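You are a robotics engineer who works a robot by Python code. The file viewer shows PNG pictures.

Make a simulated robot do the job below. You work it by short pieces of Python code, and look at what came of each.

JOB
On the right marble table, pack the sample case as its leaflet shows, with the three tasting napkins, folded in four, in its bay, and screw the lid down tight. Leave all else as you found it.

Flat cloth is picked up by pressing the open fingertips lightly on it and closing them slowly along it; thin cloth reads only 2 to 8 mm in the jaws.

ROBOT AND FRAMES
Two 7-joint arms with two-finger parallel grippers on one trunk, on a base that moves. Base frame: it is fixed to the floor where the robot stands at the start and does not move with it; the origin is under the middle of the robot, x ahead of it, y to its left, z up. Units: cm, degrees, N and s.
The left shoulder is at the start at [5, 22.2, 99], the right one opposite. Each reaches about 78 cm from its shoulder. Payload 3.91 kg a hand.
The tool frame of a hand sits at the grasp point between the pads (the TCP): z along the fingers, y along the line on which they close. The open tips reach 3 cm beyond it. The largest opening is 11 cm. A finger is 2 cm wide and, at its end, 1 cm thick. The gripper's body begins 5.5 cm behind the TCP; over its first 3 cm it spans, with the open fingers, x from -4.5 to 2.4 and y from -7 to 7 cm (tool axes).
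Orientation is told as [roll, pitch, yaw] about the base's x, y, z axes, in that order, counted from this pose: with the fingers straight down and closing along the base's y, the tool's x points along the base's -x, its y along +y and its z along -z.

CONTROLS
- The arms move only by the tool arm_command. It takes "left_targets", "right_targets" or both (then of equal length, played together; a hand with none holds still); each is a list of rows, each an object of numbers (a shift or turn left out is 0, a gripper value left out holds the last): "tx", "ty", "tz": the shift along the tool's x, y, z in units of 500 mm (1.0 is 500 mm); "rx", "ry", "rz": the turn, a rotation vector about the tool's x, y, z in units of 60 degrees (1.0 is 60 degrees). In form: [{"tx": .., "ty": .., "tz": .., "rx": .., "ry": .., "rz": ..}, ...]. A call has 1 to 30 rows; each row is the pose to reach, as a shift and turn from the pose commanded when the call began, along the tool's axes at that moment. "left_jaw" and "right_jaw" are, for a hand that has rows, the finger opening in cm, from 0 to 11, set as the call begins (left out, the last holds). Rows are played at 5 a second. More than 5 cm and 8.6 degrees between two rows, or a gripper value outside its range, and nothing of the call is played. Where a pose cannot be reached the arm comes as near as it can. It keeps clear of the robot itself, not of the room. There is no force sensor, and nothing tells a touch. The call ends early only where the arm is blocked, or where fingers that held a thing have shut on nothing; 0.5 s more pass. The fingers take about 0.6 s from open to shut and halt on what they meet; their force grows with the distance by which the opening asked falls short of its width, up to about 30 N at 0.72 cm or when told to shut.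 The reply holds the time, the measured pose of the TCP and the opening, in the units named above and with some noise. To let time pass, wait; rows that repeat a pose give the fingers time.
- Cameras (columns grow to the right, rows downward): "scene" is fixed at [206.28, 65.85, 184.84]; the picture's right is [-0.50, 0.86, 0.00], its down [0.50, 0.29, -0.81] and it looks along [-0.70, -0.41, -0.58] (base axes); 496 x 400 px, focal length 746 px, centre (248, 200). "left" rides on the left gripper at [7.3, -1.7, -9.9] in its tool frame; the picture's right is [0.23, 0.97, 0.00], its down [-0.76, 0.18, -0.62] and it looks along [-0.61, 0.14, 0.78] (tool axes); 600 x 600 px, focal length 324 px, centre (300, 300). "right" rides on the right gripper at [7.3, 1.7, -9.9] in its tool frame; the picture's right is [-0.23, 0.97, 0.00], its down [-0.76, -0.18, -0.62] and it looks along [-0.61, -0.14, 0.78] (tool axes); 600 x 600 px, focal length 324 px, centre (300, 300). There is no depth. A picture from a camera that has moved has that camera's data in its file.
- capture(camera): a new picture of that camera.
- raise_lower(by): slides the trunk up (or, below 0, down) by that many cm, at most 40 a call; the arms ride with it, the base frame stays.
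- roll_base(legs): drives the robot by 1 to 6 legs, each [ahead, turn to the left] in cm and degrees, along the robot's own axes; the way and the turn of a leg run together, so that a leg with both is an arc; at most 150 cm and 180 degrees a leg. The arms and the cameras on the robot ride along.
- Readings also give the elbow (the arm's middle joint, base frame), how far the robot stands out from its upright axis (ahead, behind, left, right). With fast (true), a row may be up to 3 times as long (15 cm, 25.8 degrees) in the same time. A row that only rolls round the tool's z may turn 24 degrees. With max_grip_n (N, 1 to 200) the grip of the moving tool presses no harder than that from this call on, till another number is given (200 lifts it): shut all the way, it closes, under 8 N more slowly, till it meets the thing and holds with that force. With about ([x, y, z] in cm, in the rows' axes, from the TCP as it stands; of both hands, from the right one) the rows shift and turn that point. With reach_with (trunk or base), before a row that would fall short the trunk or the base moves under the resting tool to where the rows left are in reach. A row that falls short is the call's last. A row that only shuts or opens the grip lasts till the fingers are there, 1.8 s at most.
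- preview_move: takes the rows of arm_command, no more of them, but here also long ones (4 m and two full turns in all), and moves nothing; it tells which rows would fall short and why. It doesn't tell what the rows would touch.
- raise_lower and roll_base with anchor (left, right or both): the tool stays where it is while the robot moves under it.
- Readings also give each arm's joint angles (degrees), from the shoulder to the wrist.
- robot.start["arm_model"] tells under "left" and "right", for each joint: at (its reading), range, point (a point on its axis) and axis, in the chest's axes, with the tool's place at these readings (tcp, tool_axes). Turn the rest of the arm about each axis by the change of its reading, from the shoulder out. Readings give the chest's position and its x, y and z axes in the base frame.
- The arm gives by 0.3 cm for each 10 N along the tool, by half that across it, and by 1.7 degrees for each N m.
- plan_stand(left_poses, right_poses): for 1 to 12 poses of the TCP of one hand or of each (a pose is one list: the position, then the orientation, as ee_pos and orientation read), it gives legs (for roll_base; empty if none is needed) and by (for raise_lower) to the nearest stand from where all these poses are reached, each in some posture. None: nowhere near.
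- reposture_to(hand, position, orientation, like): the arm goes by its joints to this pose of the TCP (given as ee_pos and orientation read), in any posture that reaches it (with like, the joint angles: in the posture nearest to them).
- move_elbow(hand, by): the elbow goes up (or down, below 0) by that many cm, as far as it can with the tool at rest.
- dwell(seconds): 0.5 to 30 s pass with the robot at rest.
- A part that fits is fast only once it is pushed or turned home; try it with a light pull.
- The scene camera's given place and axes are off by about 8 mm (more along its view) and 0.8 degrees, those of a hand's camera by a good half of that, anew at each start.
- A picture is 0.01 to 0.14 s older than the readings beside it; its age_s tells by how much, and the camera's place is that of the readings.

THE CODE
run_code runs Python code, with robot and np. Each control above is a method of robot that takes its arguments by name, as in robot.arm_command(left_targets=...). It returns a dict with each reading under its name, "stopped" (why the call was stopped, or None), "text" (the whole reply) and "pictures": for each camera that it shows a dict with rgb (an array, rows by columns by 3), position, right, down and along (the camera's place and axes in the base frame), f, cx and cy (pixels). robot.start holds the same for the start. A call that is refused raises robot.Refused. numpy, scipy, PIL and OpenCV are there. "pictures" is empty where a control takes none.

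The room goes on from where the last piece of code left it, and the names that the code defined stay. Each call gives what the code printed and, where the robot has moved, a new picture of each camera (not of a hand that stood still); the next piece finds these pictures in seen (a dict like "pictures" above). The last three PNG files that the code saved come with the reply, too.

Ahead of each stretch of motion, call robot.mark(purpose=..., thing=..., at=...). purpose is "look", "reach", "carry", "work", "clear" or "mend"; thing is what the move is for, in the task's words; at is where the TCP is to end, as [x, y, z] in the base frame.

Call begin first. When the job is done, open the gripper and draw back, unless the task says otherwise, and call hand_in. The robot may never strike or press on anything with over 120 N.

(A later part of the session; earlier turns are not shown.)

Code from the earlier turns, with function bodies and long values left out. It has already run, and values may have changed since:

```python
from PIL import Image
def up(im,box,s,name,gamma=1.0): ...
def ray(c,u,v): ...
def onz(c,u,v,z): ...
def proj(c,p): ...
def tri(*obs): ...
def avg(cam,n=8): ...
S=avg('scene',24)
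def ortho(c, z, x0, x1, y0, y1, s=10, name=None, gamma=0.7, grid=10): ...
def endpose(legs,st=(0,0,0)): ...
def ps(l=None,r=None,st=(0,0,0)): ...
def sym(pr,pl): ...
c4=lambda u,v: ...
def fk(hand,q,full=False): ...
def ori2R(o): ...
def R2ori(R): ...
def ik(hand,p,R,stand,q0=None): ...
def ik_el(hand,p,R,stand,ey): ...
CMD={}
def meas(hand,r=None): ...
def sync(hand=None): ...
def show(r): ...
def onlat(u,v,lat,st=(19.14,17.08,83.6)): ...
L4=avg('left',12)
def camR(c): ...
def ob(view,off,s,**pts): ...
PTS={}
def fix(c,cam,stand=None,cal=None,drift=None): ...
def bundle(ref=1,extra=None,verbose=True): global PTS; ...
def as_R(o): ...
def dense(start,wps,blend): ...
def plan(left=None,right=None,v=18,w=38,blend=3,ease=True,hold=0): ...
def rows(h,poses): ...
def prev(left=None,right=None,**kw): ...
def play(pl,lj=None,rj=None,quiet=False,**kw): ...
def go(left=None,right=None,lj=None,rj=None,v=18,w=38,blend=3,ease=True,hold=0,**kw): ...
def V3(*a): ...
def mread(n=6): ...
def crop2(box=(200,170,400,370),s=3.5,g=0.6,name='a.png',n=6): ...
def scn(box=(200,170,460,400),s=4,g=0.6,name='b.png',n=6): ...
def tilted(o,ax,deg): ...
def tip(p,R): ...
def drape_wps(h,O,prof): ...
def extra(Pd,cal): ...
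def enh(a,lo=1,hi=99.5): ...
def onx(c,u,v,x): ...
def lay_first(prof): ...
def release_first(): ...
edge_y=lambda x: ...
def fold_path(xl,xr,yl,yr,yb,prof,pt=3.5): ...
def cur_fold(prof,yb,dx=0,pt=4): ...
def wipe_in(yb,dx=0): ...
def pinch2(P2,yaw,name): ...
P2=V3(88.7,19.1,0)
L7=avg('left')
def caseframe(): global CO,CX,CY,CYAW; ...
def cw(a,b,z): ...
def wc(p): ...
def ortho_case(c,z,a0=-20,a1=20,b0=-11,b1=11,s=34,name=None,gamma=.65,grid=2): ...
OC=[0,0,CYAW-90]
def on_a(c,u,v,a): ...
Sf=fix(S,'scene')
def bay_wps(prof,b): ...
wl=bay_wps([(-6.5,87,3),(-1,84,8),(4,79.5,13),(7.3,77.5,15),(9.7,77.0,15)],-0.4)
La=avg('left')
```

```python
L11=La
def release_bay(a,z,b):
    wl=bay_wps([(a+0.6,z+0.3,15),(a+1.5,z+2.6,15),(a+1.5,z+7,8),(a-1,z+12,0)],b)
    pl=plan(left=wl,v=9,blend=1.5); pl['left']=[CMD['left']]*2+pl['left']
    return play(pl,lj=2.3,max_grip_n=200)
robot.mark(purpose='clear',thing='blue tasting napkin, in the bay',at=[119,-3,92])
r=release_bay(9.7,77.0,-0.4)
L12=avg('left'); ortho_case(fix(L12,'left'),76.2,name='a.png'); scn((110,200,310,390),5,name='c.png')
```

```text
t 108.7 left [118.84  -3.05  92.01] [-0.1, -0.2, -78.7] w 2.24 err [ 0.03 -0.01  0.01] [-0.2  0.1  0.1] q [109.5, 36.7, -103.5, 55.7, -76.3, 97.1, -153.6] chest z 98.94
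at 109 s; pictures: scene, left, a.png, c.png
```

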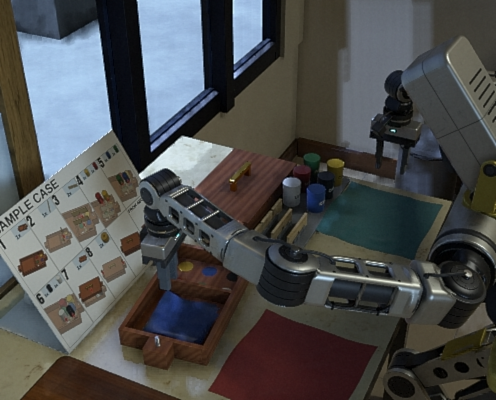

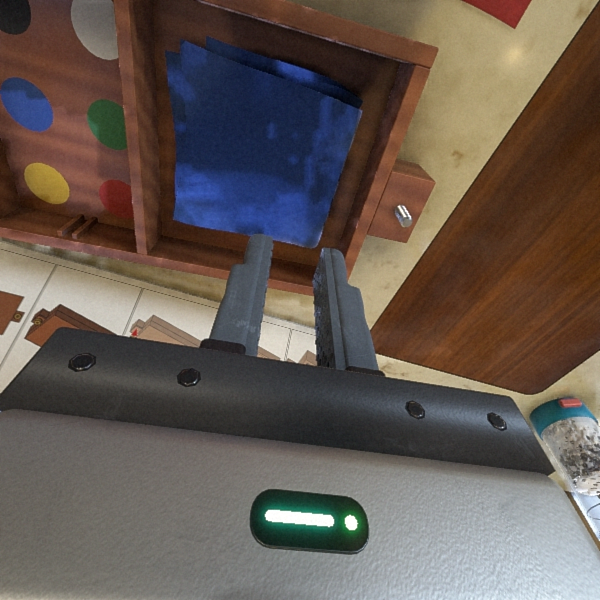

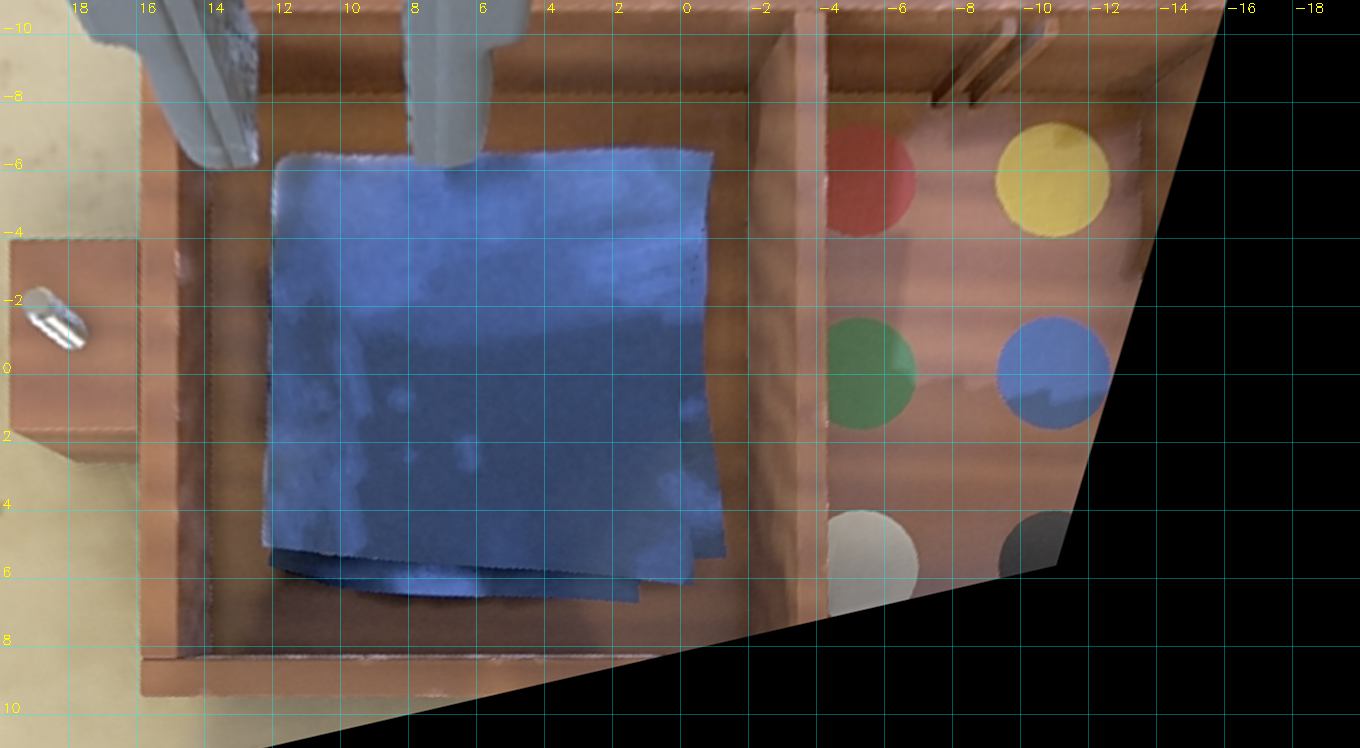

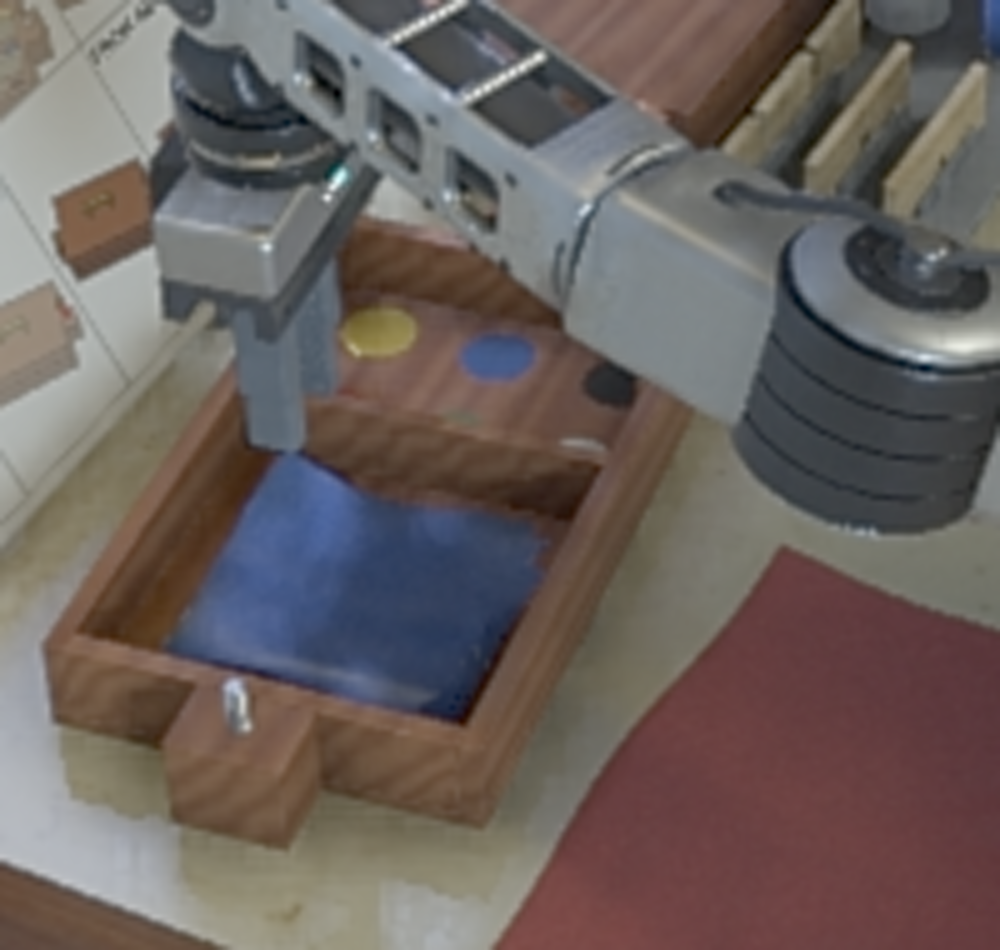

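```python
yb=2.6; OL=[0,3.5,yb];OR=[0,3.5,yb-180]
PL=V3(125.3,23.3,0);PR=V3(104.6,22.4,0)
robot.mark(purpose='reach',thing='red tasting napkin, its middle line',at=[125.3,23.3,78.1])
wl=[([123,11,91],[0,2,-35]),(PL+[0,0,86],OL),(PL+[0,0,81.5],OL)]
wr=[([82,17,90],OR),(PR+[-2,0,86.5],OR),(PR+[0,0,81.5],OR)]
prev(left=wl,right=wr)
r=go(left=wl,right=wr,lj=5,rj=5,v=20)
La=avg('left');Ra=avg('right')
a=ortho(fix(La,'left'),75.15,114,132,6,40,28,None,0.6,2);b=ortho(fix(Ra,'right'),75.15,96,114,6,40,28,None,0.6,2)
Image.fromarray(np.hstack([a,b])).save('a.png')
```

```text
17 rows: every row is in reach
t 112.2 left [125.32  23.28  81.47] [-0.2, 3.6, 2.2] w 5.07 err [ 0.02 -0.02 -0.03] [-0.2  0.1 -0.4] q [114.2, 95.9, -109.4, 123.1, -86.4, 93.4, -62.9] chest z 98.89
t 112.2 right [104.55  22.45  81.44] [0.2, 3.4, -177.4] w 5.0 err [-0.05  0.05 -0.06] [-0.2  0.1 -0. ] q [116.2, -21.1, -108.9, 81.5, -59.6, 64.5, 2.8] chest z 98.89
at 112 s; pictures: scene, right, left, a.png
```

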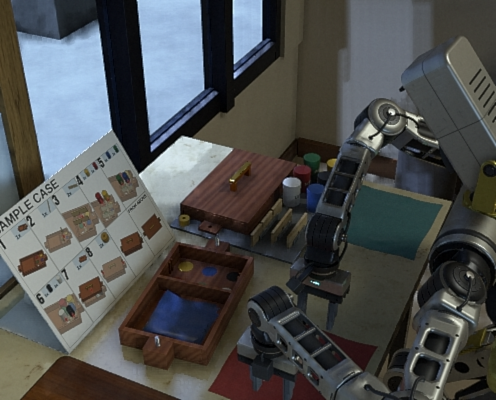

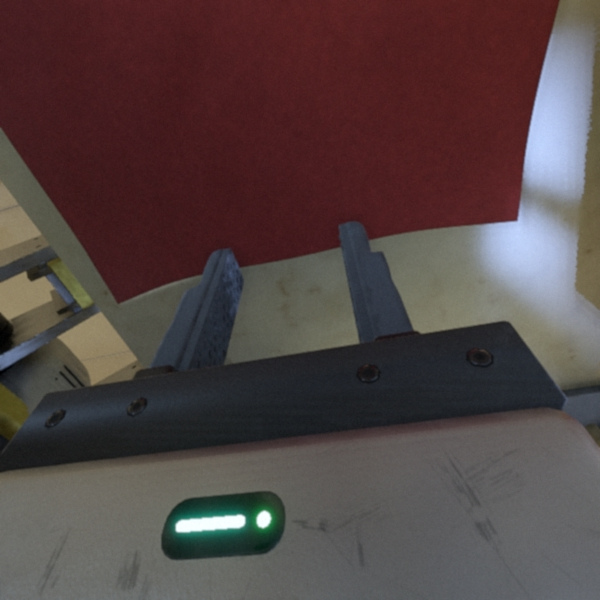

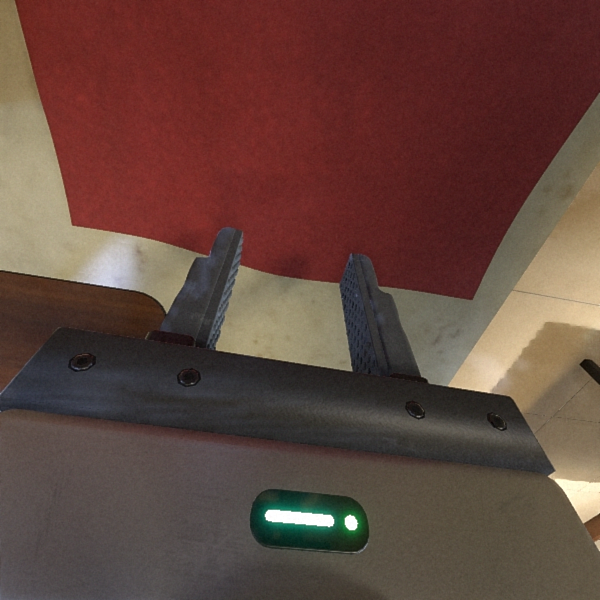

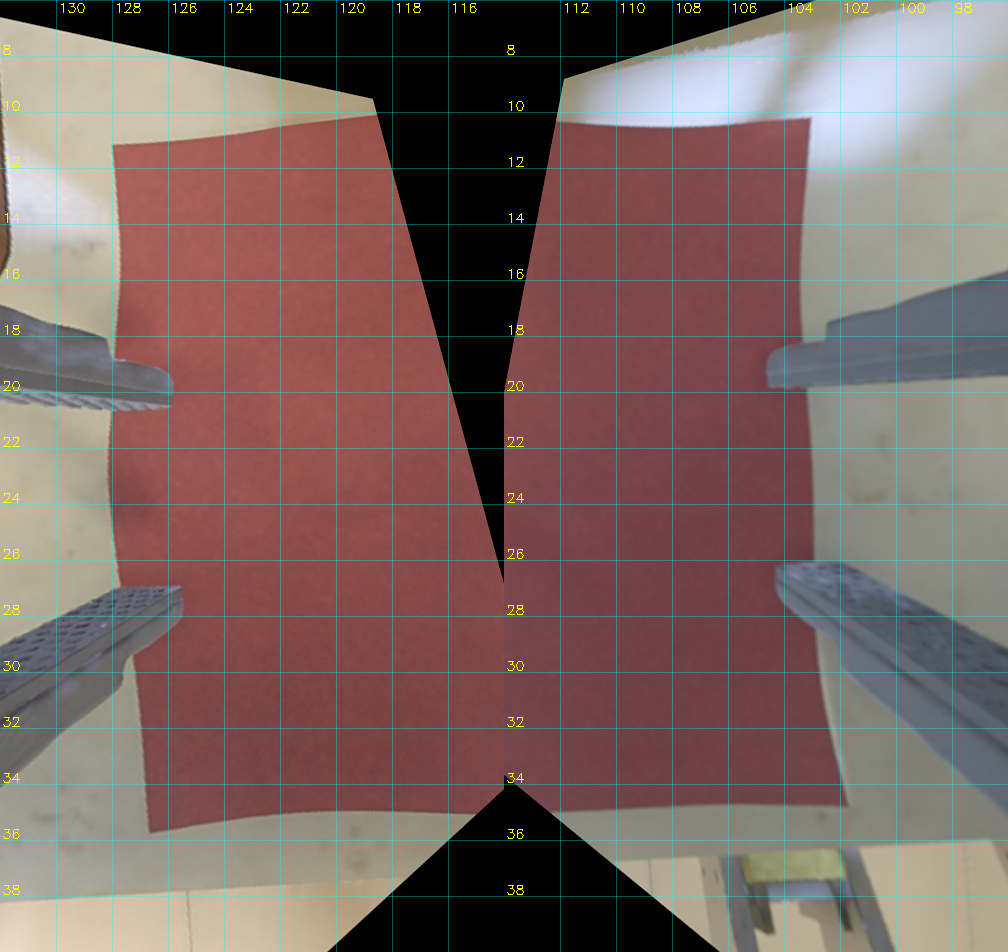

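```python
def pinch1(PL,PR,yb,name):
    OL=[0,3.5,yb];OR=[0,3.5,yb-180]
    r=go(left=[(PL+[0,0,80],OL),(PL+[0,0,78.06],OL)],right=[(PR+[0,0,80],OR),(PR+[0,0,78.03],OR)],v=8)
    robot.mark(purpose='work',thing=name+' tasting napkin: pinch and fold in half',at=[float(PL[0]),float(PL[1]),78.1])
    return go(left=[(PL+[0,0,78.06],OL)],right=[(PR+[0,0,78.03],OR)],hold=1,lj=0,rj=0,max_grip_n=7.5)
PL=V3(125.8,23.25,0);PR=V3(105.1,22.55,0); yb=2.0
r=pinch1(PL,PR,yb,'red')
crop2((130,60,470,370),2,name='c.png')
```

```text
t 113.6 left [125.79  23.19  78.19] [-0.2, 3.5, 2.2] w 5.07 err [-0.01 -0.06  0.13] [-0.2 -0.   0.2] q [110.5, 96.1, -113.0, 122.2, -90.0, 87.3, -64.4] chest z 98.95
t 113.6 right [105.1   22.59  78.13] [0.1, 3.6, -177.9] w 5.0 err [0.   0.04 0.1 ] [-0.1 -0.1  0.1] q [109.1, -22.3, -109.4, 80.1, -66.9, 64.6, 5.9] chest z 98.95
t 116.9 left [125.76  23.18  78.18] [-0.2, 3.1, 1.9] w 0.95 err [-0.04 -0.07  0.12] [-0.2 -0.4 -0.1] q [110.3, 95.9, -112.8, 122.4, -90.3, 87.4, -64.3] chest z 98.94
t 116.9 right [105.07  22.6   78.13] [0.1, 3.7, -178.1] w 1.05 err [-0.03  0.05  0.1 ] [-0.1 -0.2 -0.1] q [109.1, -22.1, -109.4, 80.3, -66.9, 64.5, 6.0] chest z 98.94
at 117 s; pictures: scene, right, left, c.png
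```

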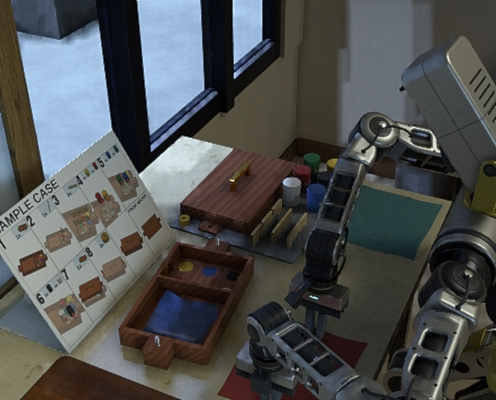

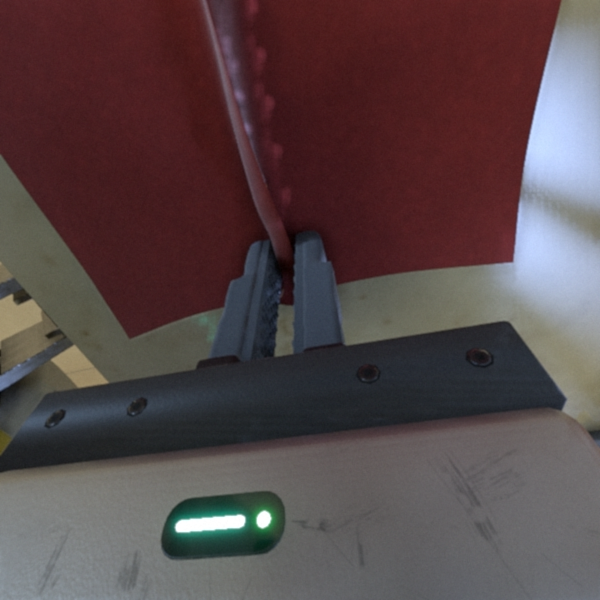

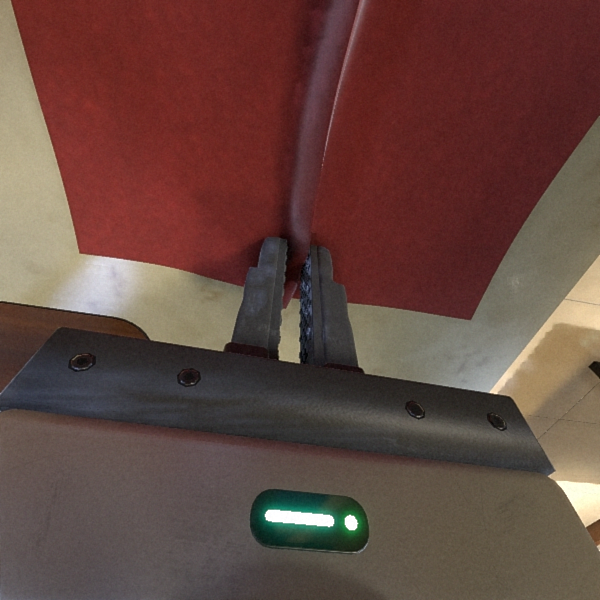

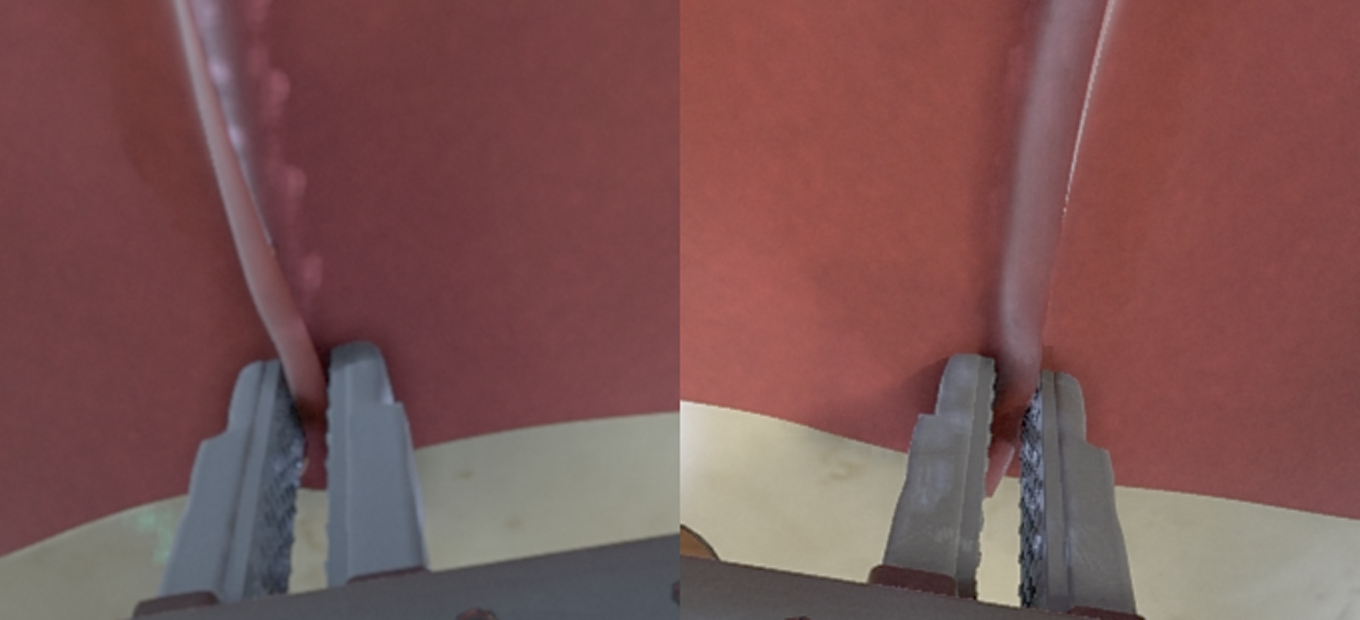

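```python
La=fix(avg('left'),'left');Ra=fix(avg('right'),'right')
print('left far,near',onz(La,79,252,75.15).round(2),onz(La,471,319,75.15).round(2))
print('right far,near',onz(Ra,514,262,75.15).round(2),onz(Ra,130,338,75.15).round(2))
```

```text
left far,near [127.92  13.19  75.15] [126.75  33.63  75.15]
right far,near [103.02  12.09  75.15] [101.93  32.75  75.15]
at 117 s; pictures: none, as the robot has not moved
```

```python
n0=edge_y(115.4)-22.9
wl,wr=cur_fold([(n0,7,0,0),(n0,12.5,8,-6),(8,12.5,32,-22),(-2.3,12.3,50,-26)],3.5,pt=3.5)
o=prev(left=wl,right=wr)
if 'every row' in o['text']:
    pl=plan(left=wl,right=wr,v=13,hold=1)
    for h in pl: pl[h]=[CMD[h]]+pl[h]
    r=play(pl,lj=0,rj=0,max_grip_n=20)
```

```text
14 rows: every row is in reach
t 121.1 left [98.97 36.03 89.23] [50.1, 2.4, 6.1] w 0.2 err [-0.01  0.02  0.01] [ 0.   0.2 -0.1] q [111.8, 47.3, -107.4, 132.8, -29.5, 85.2, -12.9] chest z 98.87
t 121.1 right [78.26 34.78 89.21] [-49.9, 2.1, -179.2] w 0.88 err [-0.04  0.04 -0.01] [-0.2  0.1 -0. ] q [102.7, 33.2, -97.1, 126.8, -31.2, 80.9, -3.5] chest z 98.87
at 121 s; pictures: scene, right, left
```

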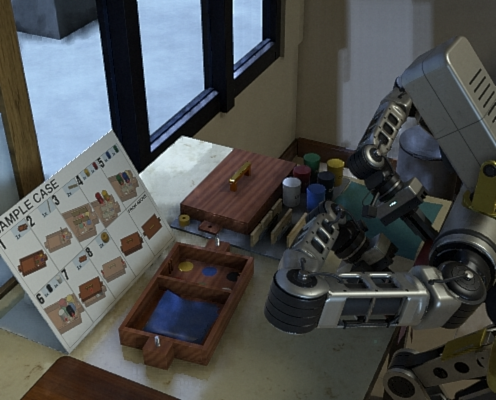

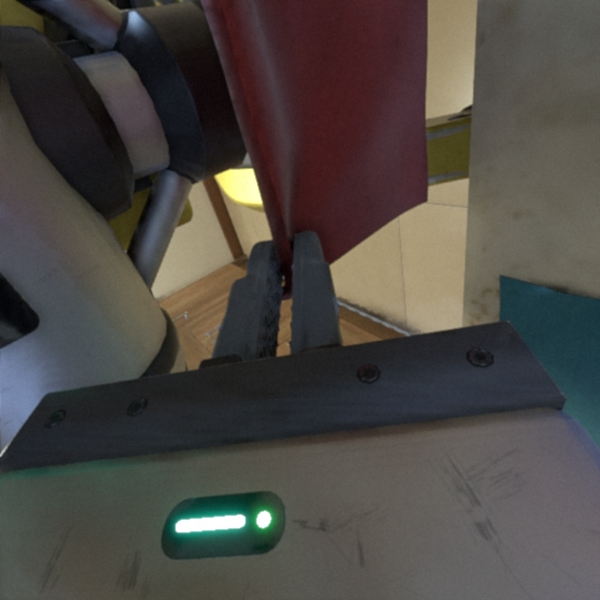

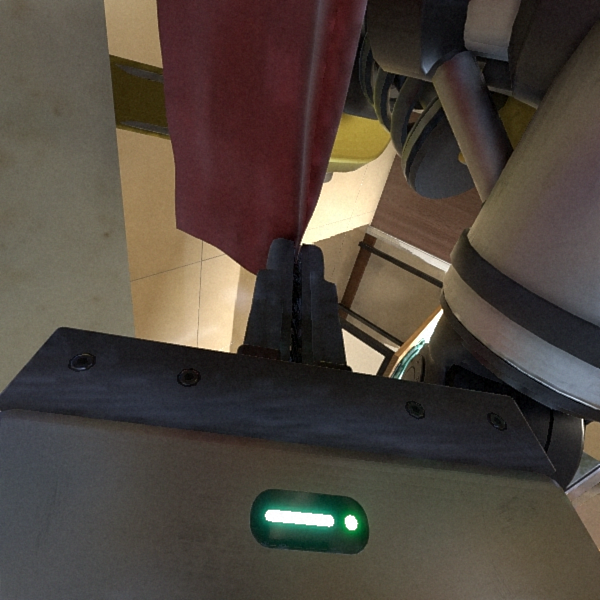

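```python
yb=3.5; OL=[0,3.5,yb];OR=[0,3.5,yb-180]
UV=V3(np.cos(np.radians(yb)),np.sin(np.radians(yb)),0);NV=V3(UV[1],-UV[0],0)
def release_first():
    prof=[(0.8,1.4,22),(2.0,2.2,22),(2.6,6,16)]
    wl,wr=drape_wps('left',OL,prof),drape_wps('right',OR,prof)
    pl=plan(left=wl,right=wr,v=8)
    for h in pl: pl[h]=[CMD[h]]*2+pl[h]
    return play(pl,lj=2.6,rj=2.6,max_grip_n=200)
def wipe_in(yb,dx=0):
    wl,wr=cur_fold([(-2.3,6,50),(4,3.5,38),(12,2.0,28),(20,1.2,24)],yb,dx,3.5)
    return go(left=wl,right=wr,v=11,blend=2)
robot.mark(purpose='work',thing='red tasting napkin: lay the first fold',at=[100,14.7,79])
r=wipe_in(yb)
robot.mark(purpose='clear',thing='red tasting napkin, folded once',at=[100,12,84])
r=release_first()
robot.mark(purpose='reach',thing='red tasting napkin, middle of the strip',at=[89.8,19.5,78.2])
r=go(left=[([95,15.5,88],[8,0,-35]),([89.8,19.5,87],[0,0,yb-90])],right=[([70,15,90],[-8,3,yb-180]),([52,18.5,88],[0,3,yb-180])],lj=5.6,rj=5)
L9=avg('left'); ortho(fix(L9,'left'),75.3,68,108,2,30,30,'a.png',0.6,2); scn()
```

```text
t 124.7 left [100.23  14.76  78.95] [24.2, 3.2, 4.9] w 0.2 err [-0.04 -0.03  0.01] [ 0.2  0.  -0. ] q [104.0, 35.2, -113.7, 98.5, -57.8, 83.2, -33.9] chest z 98.88
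t 124.7 right [79.55 13.54 78.88] [-24.0, 3.1, -177.8] w 0.92 err [-0.05  0.01 -0.06] [-0.   0.1  0.1] q [98.2, 24.9, -105.8, 93.3, -59.8, 84.7, -27.0] chest z 98.88
t 127.0 left [100.37  12.56  83.88] [16.0, 3.2, 4.5] w 2.62 err [-0.04 -0.03  0.  ] [-0.  -0.2  0. ] q [110.1, 36.2, -110.5, 99.3, -59.7, 85.0, -32.2] chest z 98.88
t 127.0 right [79.76 11.36 83.87] [-15.8, 3.3, -177.3] w 2.62 err [ 0.03  0.04 -0.01] [-0.2  0.1  0.2] q [104.3, 25.6, -102.8, 94.0, -61.7, 86.4, -25.5] chest z 98.88
t 130.5 left [89.76 19.49 86.96] [0.1, -0.1, -86.6] w 5.61 err [-0.04 -0.01 -0.04] [-0.1 -0.1 -0.1] q [110.6, 23.5, -96.2, 117.2, -72.3, 83.6, -88.1] chest z 98.96
t 130.5 right [51.94 18.48 87.98] [-0.1, 3.0, -176.5] w 5.03 err [-0.06 -0.02 -0.02] [0.1 0.  0. ] q [118.3, 85.9, -101.9, 124.9, -76.5, 100.3, -50.0] chest z 98.96
at 130 s; pictures: scene, right, left, a.png, b.png
```

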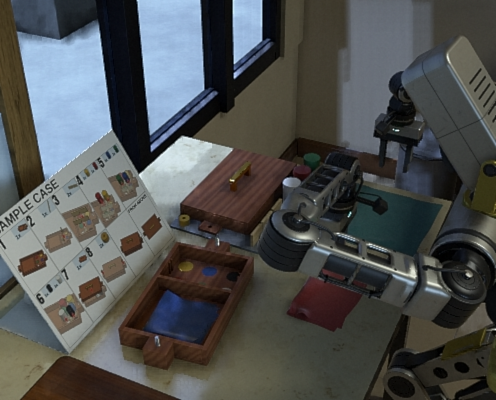

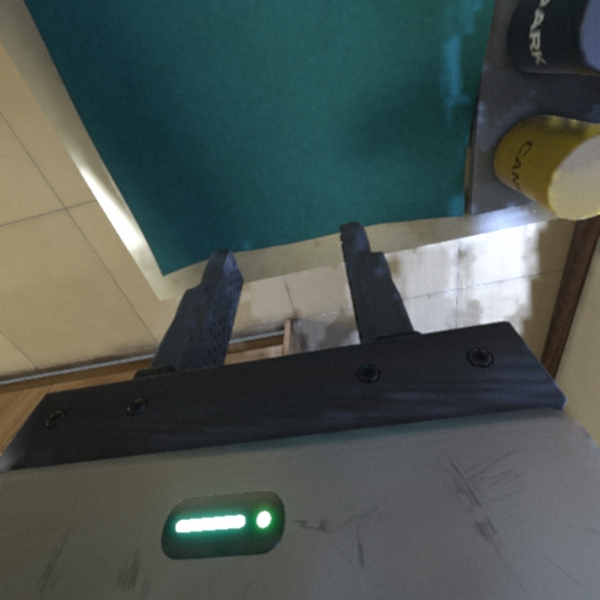

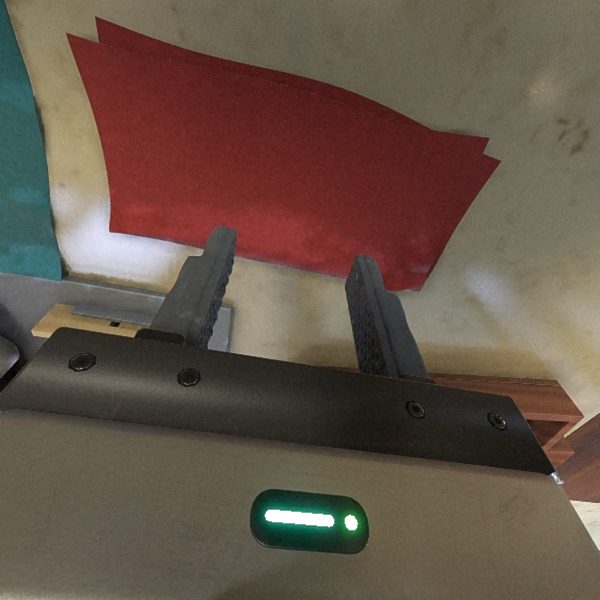

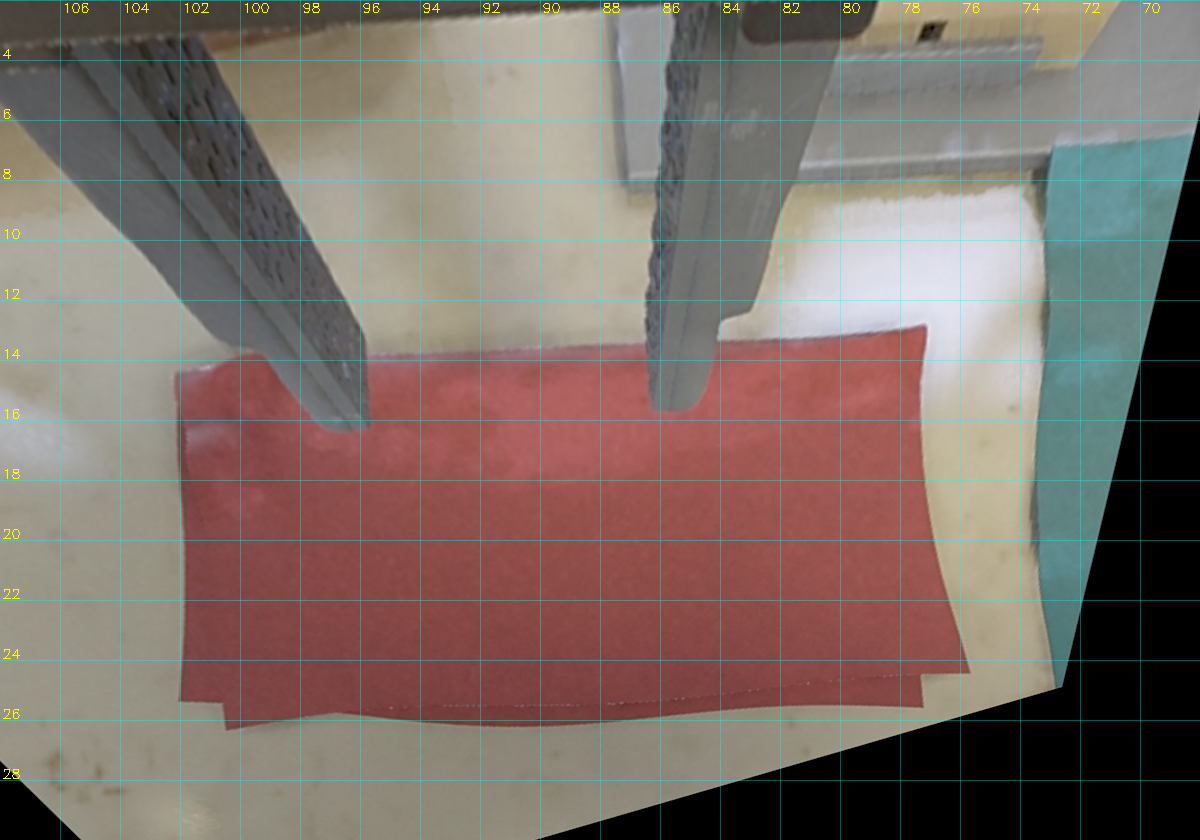

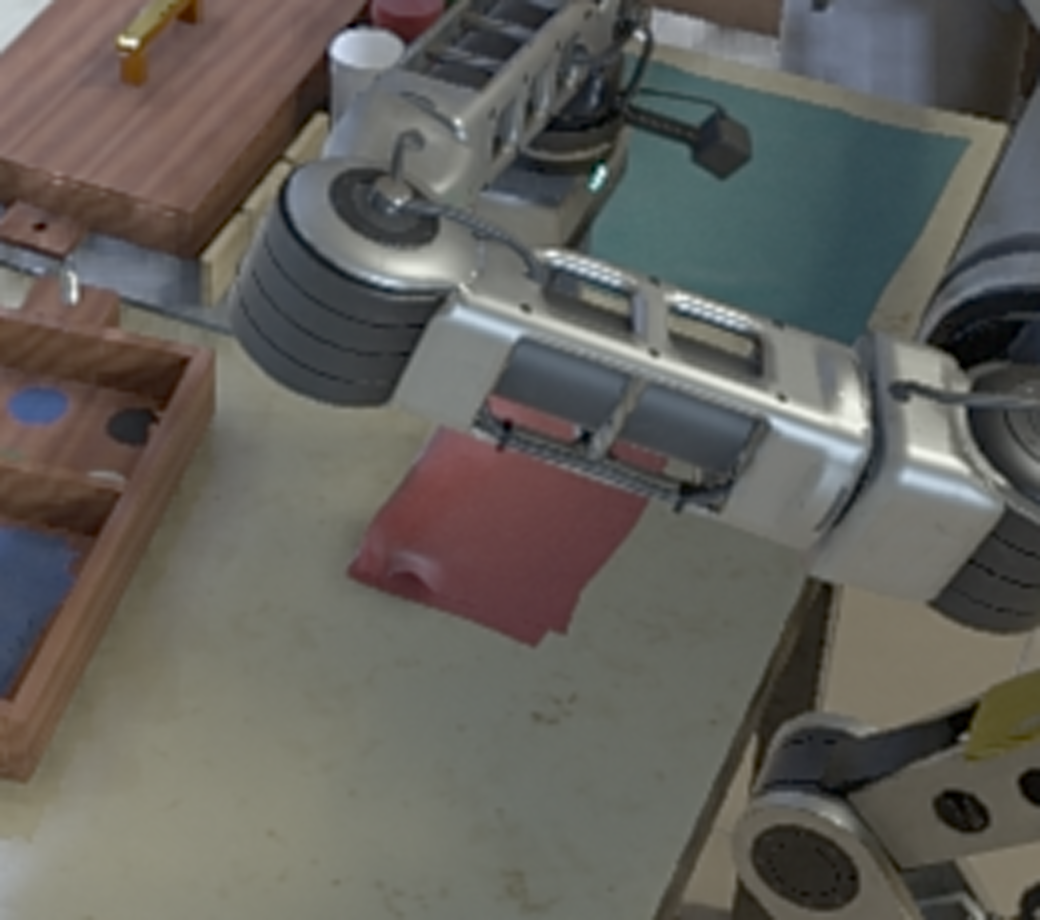

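```python
Sf=fix(S,'scene');L12f=fix(L12,'left')
for a,b in [((174,219),(292,452)),((320,247),(168,648)),((181,42),(545,565))]:
    p,e=tri((L12f,*a),(Sf,110+b[0]/5,200+b[1]/5)); print(wc(p),e)
P2=V3(89.35,19.4,0)
r=pinch2(P2,2.5,'red')
L7=avg('left'); up(L7['rgb'],(0,0,600,400),2,'a.png',0.6)
```

```text
[-0.28 -5.31 78.04] [0.13, 0.13]
[11.91 -5.36 77.74] [0.01, 0.01]
[-0.97  5.94 74.05] [0.02, 0.02]
t 131.9 left [89.34 19.43 78.15] [0.1, 0.0, -87.4] w 5.61 err [-0.01  0.03  0.1 ] [ 0.  -0.1  0.1] q [102.0, 21.0, -105.3, 118.1, -85.0, 75.3, -85.4] chest z 98.92
t 136.1 left [89.28 19.42 78.16] [-0.1, -0.2, -87.6] w 0.27 err [-0.07  0.02  0.11] [-0.2  0.1 -0.1] q [102.0, 21.0, -105.1, 118.2, -85.3, 75.2, -85.5] chest z 98.91
at 136 s; pictures: scene, left, a.png
```

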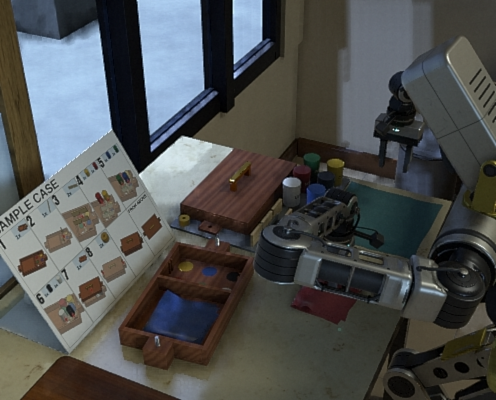

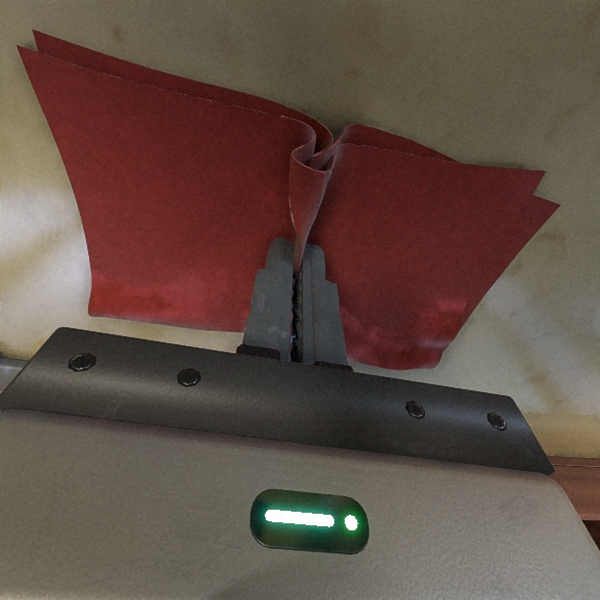

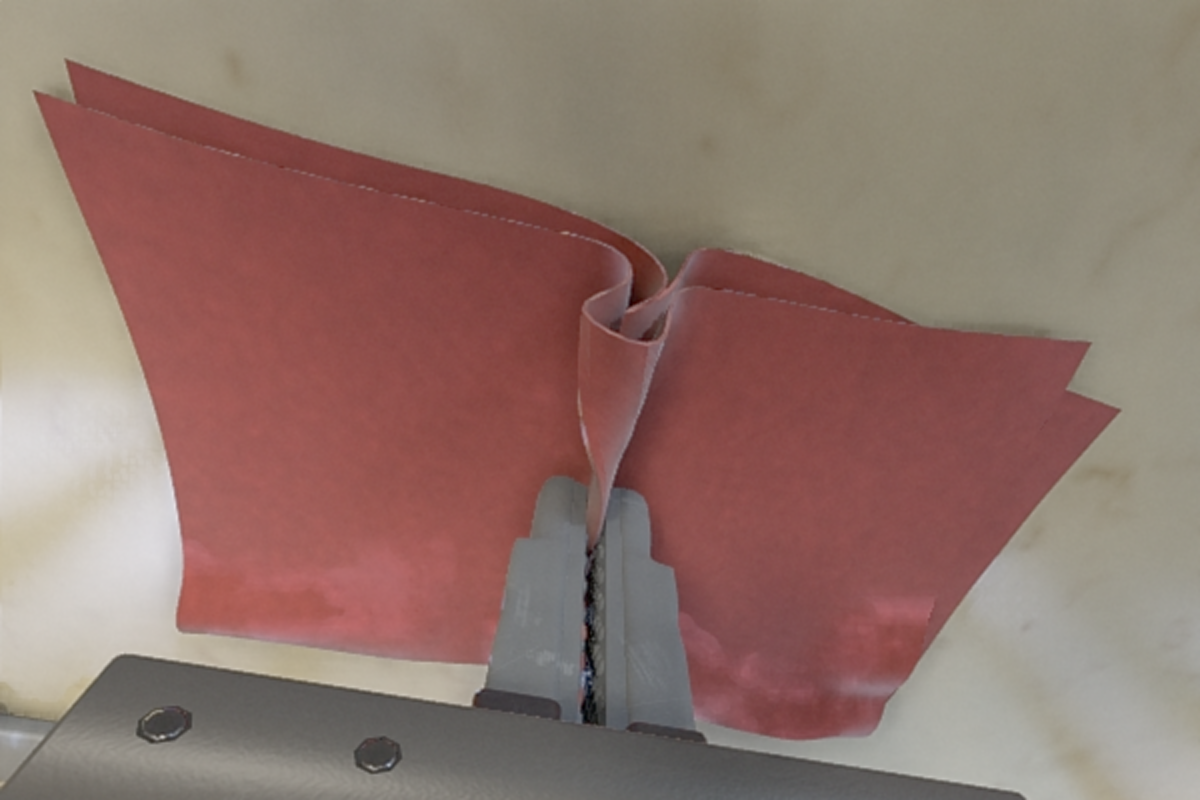

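```python
robot.mark(purpose='carry',thing='red tasting napkin into the bay',at=[float(x) for x in cw(10,0,81)])
wl=[(P2+[0,0,89],[0,0,-87.5]),(P2+[3,-5,94],[0,0,-86]),(cw(-7,-0.3,94),OC)]
r=go(left=wl,v=14,max_grip_n=20)
L10b=avg('left',8); scn((140,130,400,390),4,name='b.png')
wl=bay_wps([(-6.5,87,3),(-1,84.5,8),(4,81.8,13),(7.5,79.8,15),(9.8,78.4,15)],-0.4)
r=go(left=wl,v=9,blend=2)
La=avg('left'); up(La['rgb'],(0,0,600,400),2,'a.png',0.6)
```

```text
t 140.0 left [103.35  -6.01  93.98] [0.2, 0.1, -78.8] w 0.27 err [-0.04 -0.03 -0.02] [ 0.1 -0.2  0. ] q [107.5, 14.4, -97.7, 43.3, -76.1, 100.3, -142.9] chest z 98.93
t 143.6 left [120.65  -2.71  81.31] [-14.7, -0.1, -78.7] w 0.27 err [-0.   -0.03  0.01] [-0.  -0.3  0.1] q [94.0, 46.1, -96.0, 58.8, -72.2, 83.6, -160.1] chest z 98.81
at 144 s; pictures: scene, left, b.png, a.png
```

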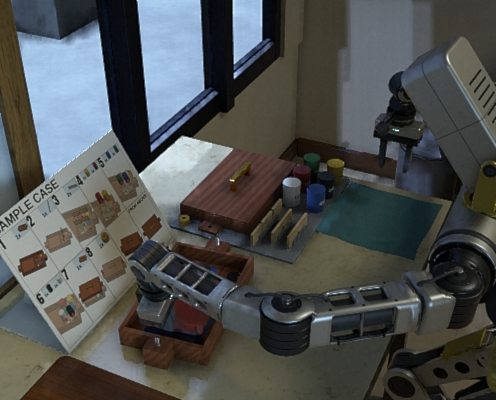

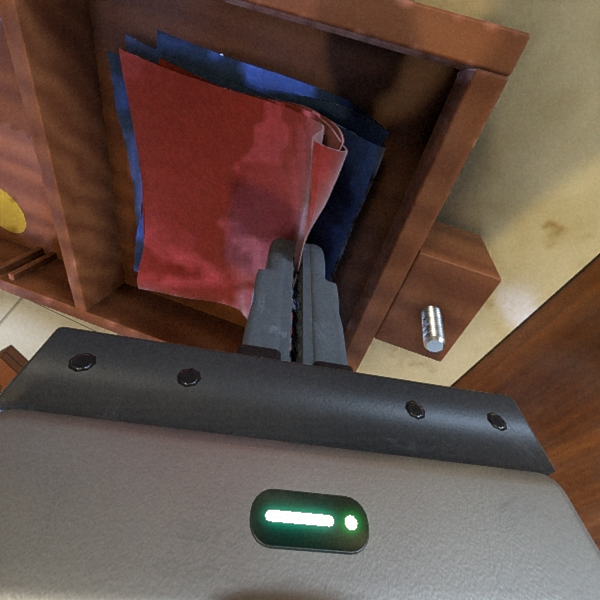

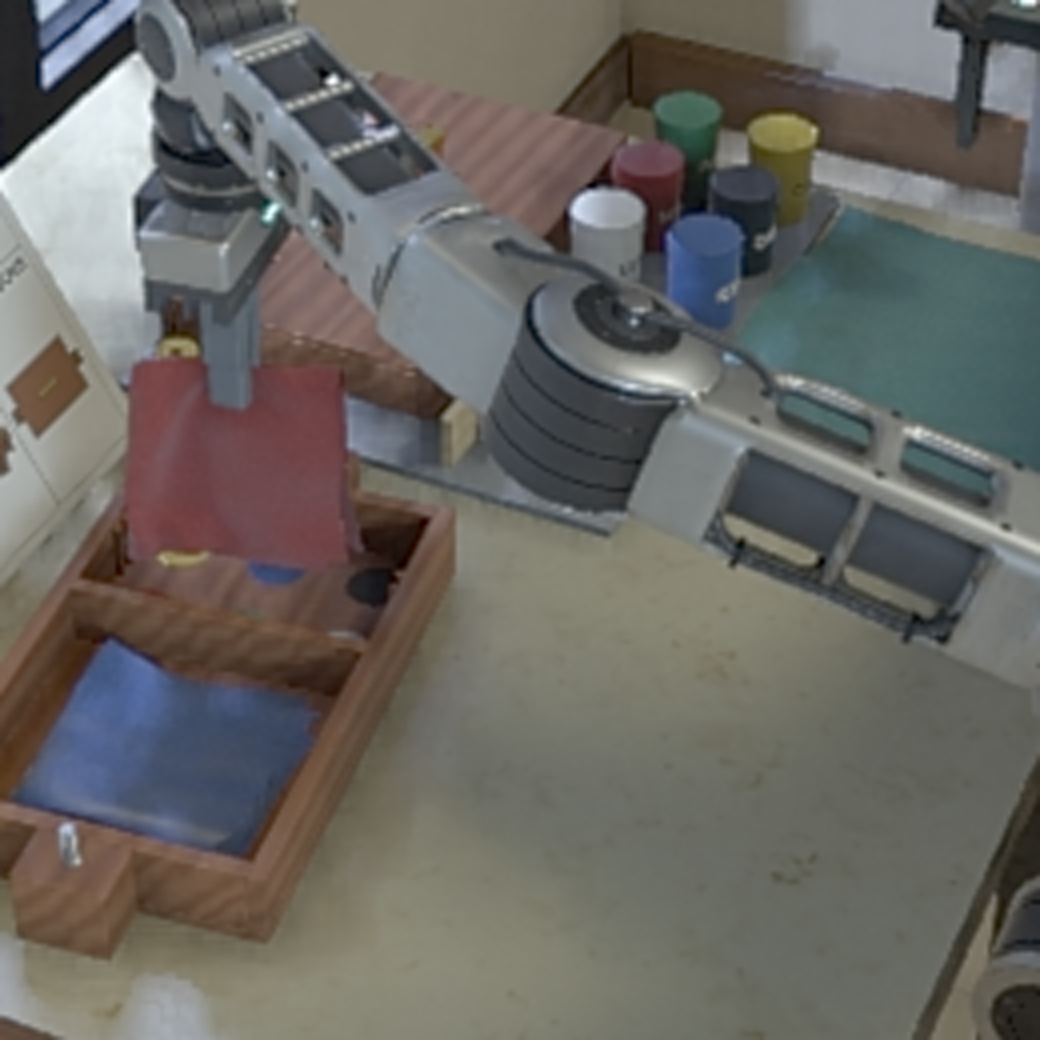

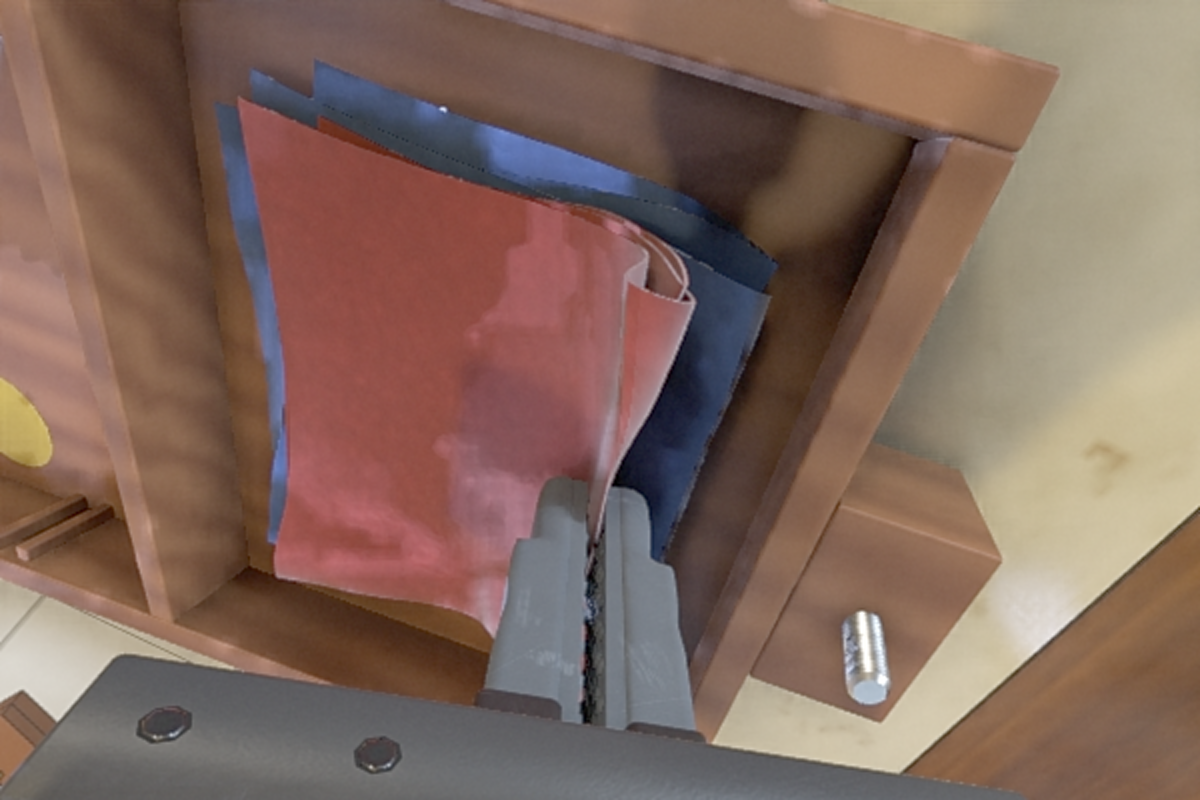

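```python
robot.mark(purpose='clear',thing='red tasting napkin, in the bay',at=[119,-3,93])
r=release_bay(9.8,78.4,-0.4)
L13=avg('left'); ortho_case(fix(L13,'left'),77.2,name='b.png')
yb=2.8; OL=[0,3.5,yb];OR=[0,3.5,yb-180]
PL=V3(71.1,19.65,0);PR=V3(50.3,18.7,0)
robot.mark(purpose='reach',thing='green tasting napkin, its middle line',at=[71.1,19.65,78.1])
wl=[([92,13,91],[0,2,-30]),(PL+[2,0,86.5],OL),(PL+[0,0,81.5],OL)]
wr=[([51,18.5,87],OR),(PR+[0,0,85],OR),(PR+[0,0,81.5],OR)]
prev(left=wl,right=wr)
r=go(left=wl,right=wr,lj=5,rj=5,v=20)
La=avg('left');Ra=avg('right')
a=ortho(fix(La,'left'),75.15,60,78,3,36,28,None,0.6,2);b=ortho(fix(Ra,'right'),75.15,42,60,3,36,28,None,0.6,2)
Image.fromarray(np.hstack([a,b])).save('a.png'); scn((110,200,310,390),5,name='c.png')
```

```text
t 146.6 left [118.95  -3.05  93.47] [-0.1, 0.0, -78.9] w 2.24 err [ 0.04 -0.03  0.07] [-0.   0.1 -0.1] q [108.3, 36.0, -97.8, 53.3, -79.8, 101.2, -154.6] chest z 98.81
18 rows: every row is in reach
t 150.5 left [71.06 19.67 81.43] [0.2, 3.5, 2.6] w 4.96 err [-0.04  0.02 -0.07] [ 0.2  0.  -0.2] q [109.3, -12.5, -103.9, 88.3, -69.9, 69.9, 5.1] chest z 98.95
t 150.5 right [50.29 18.66 81.42] [0.1, 3.6, -177.0] w 5.03 err [-0.01 -0.04 -0.08] [-0.1 -0.1  0.2] q [110.2, 90.9, -106.9, 126.0, -85.5, 90.7, -54.8] chest z 98.95
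at 150 s; pictures: scene, right, left, b.png, a.png, c.png
```

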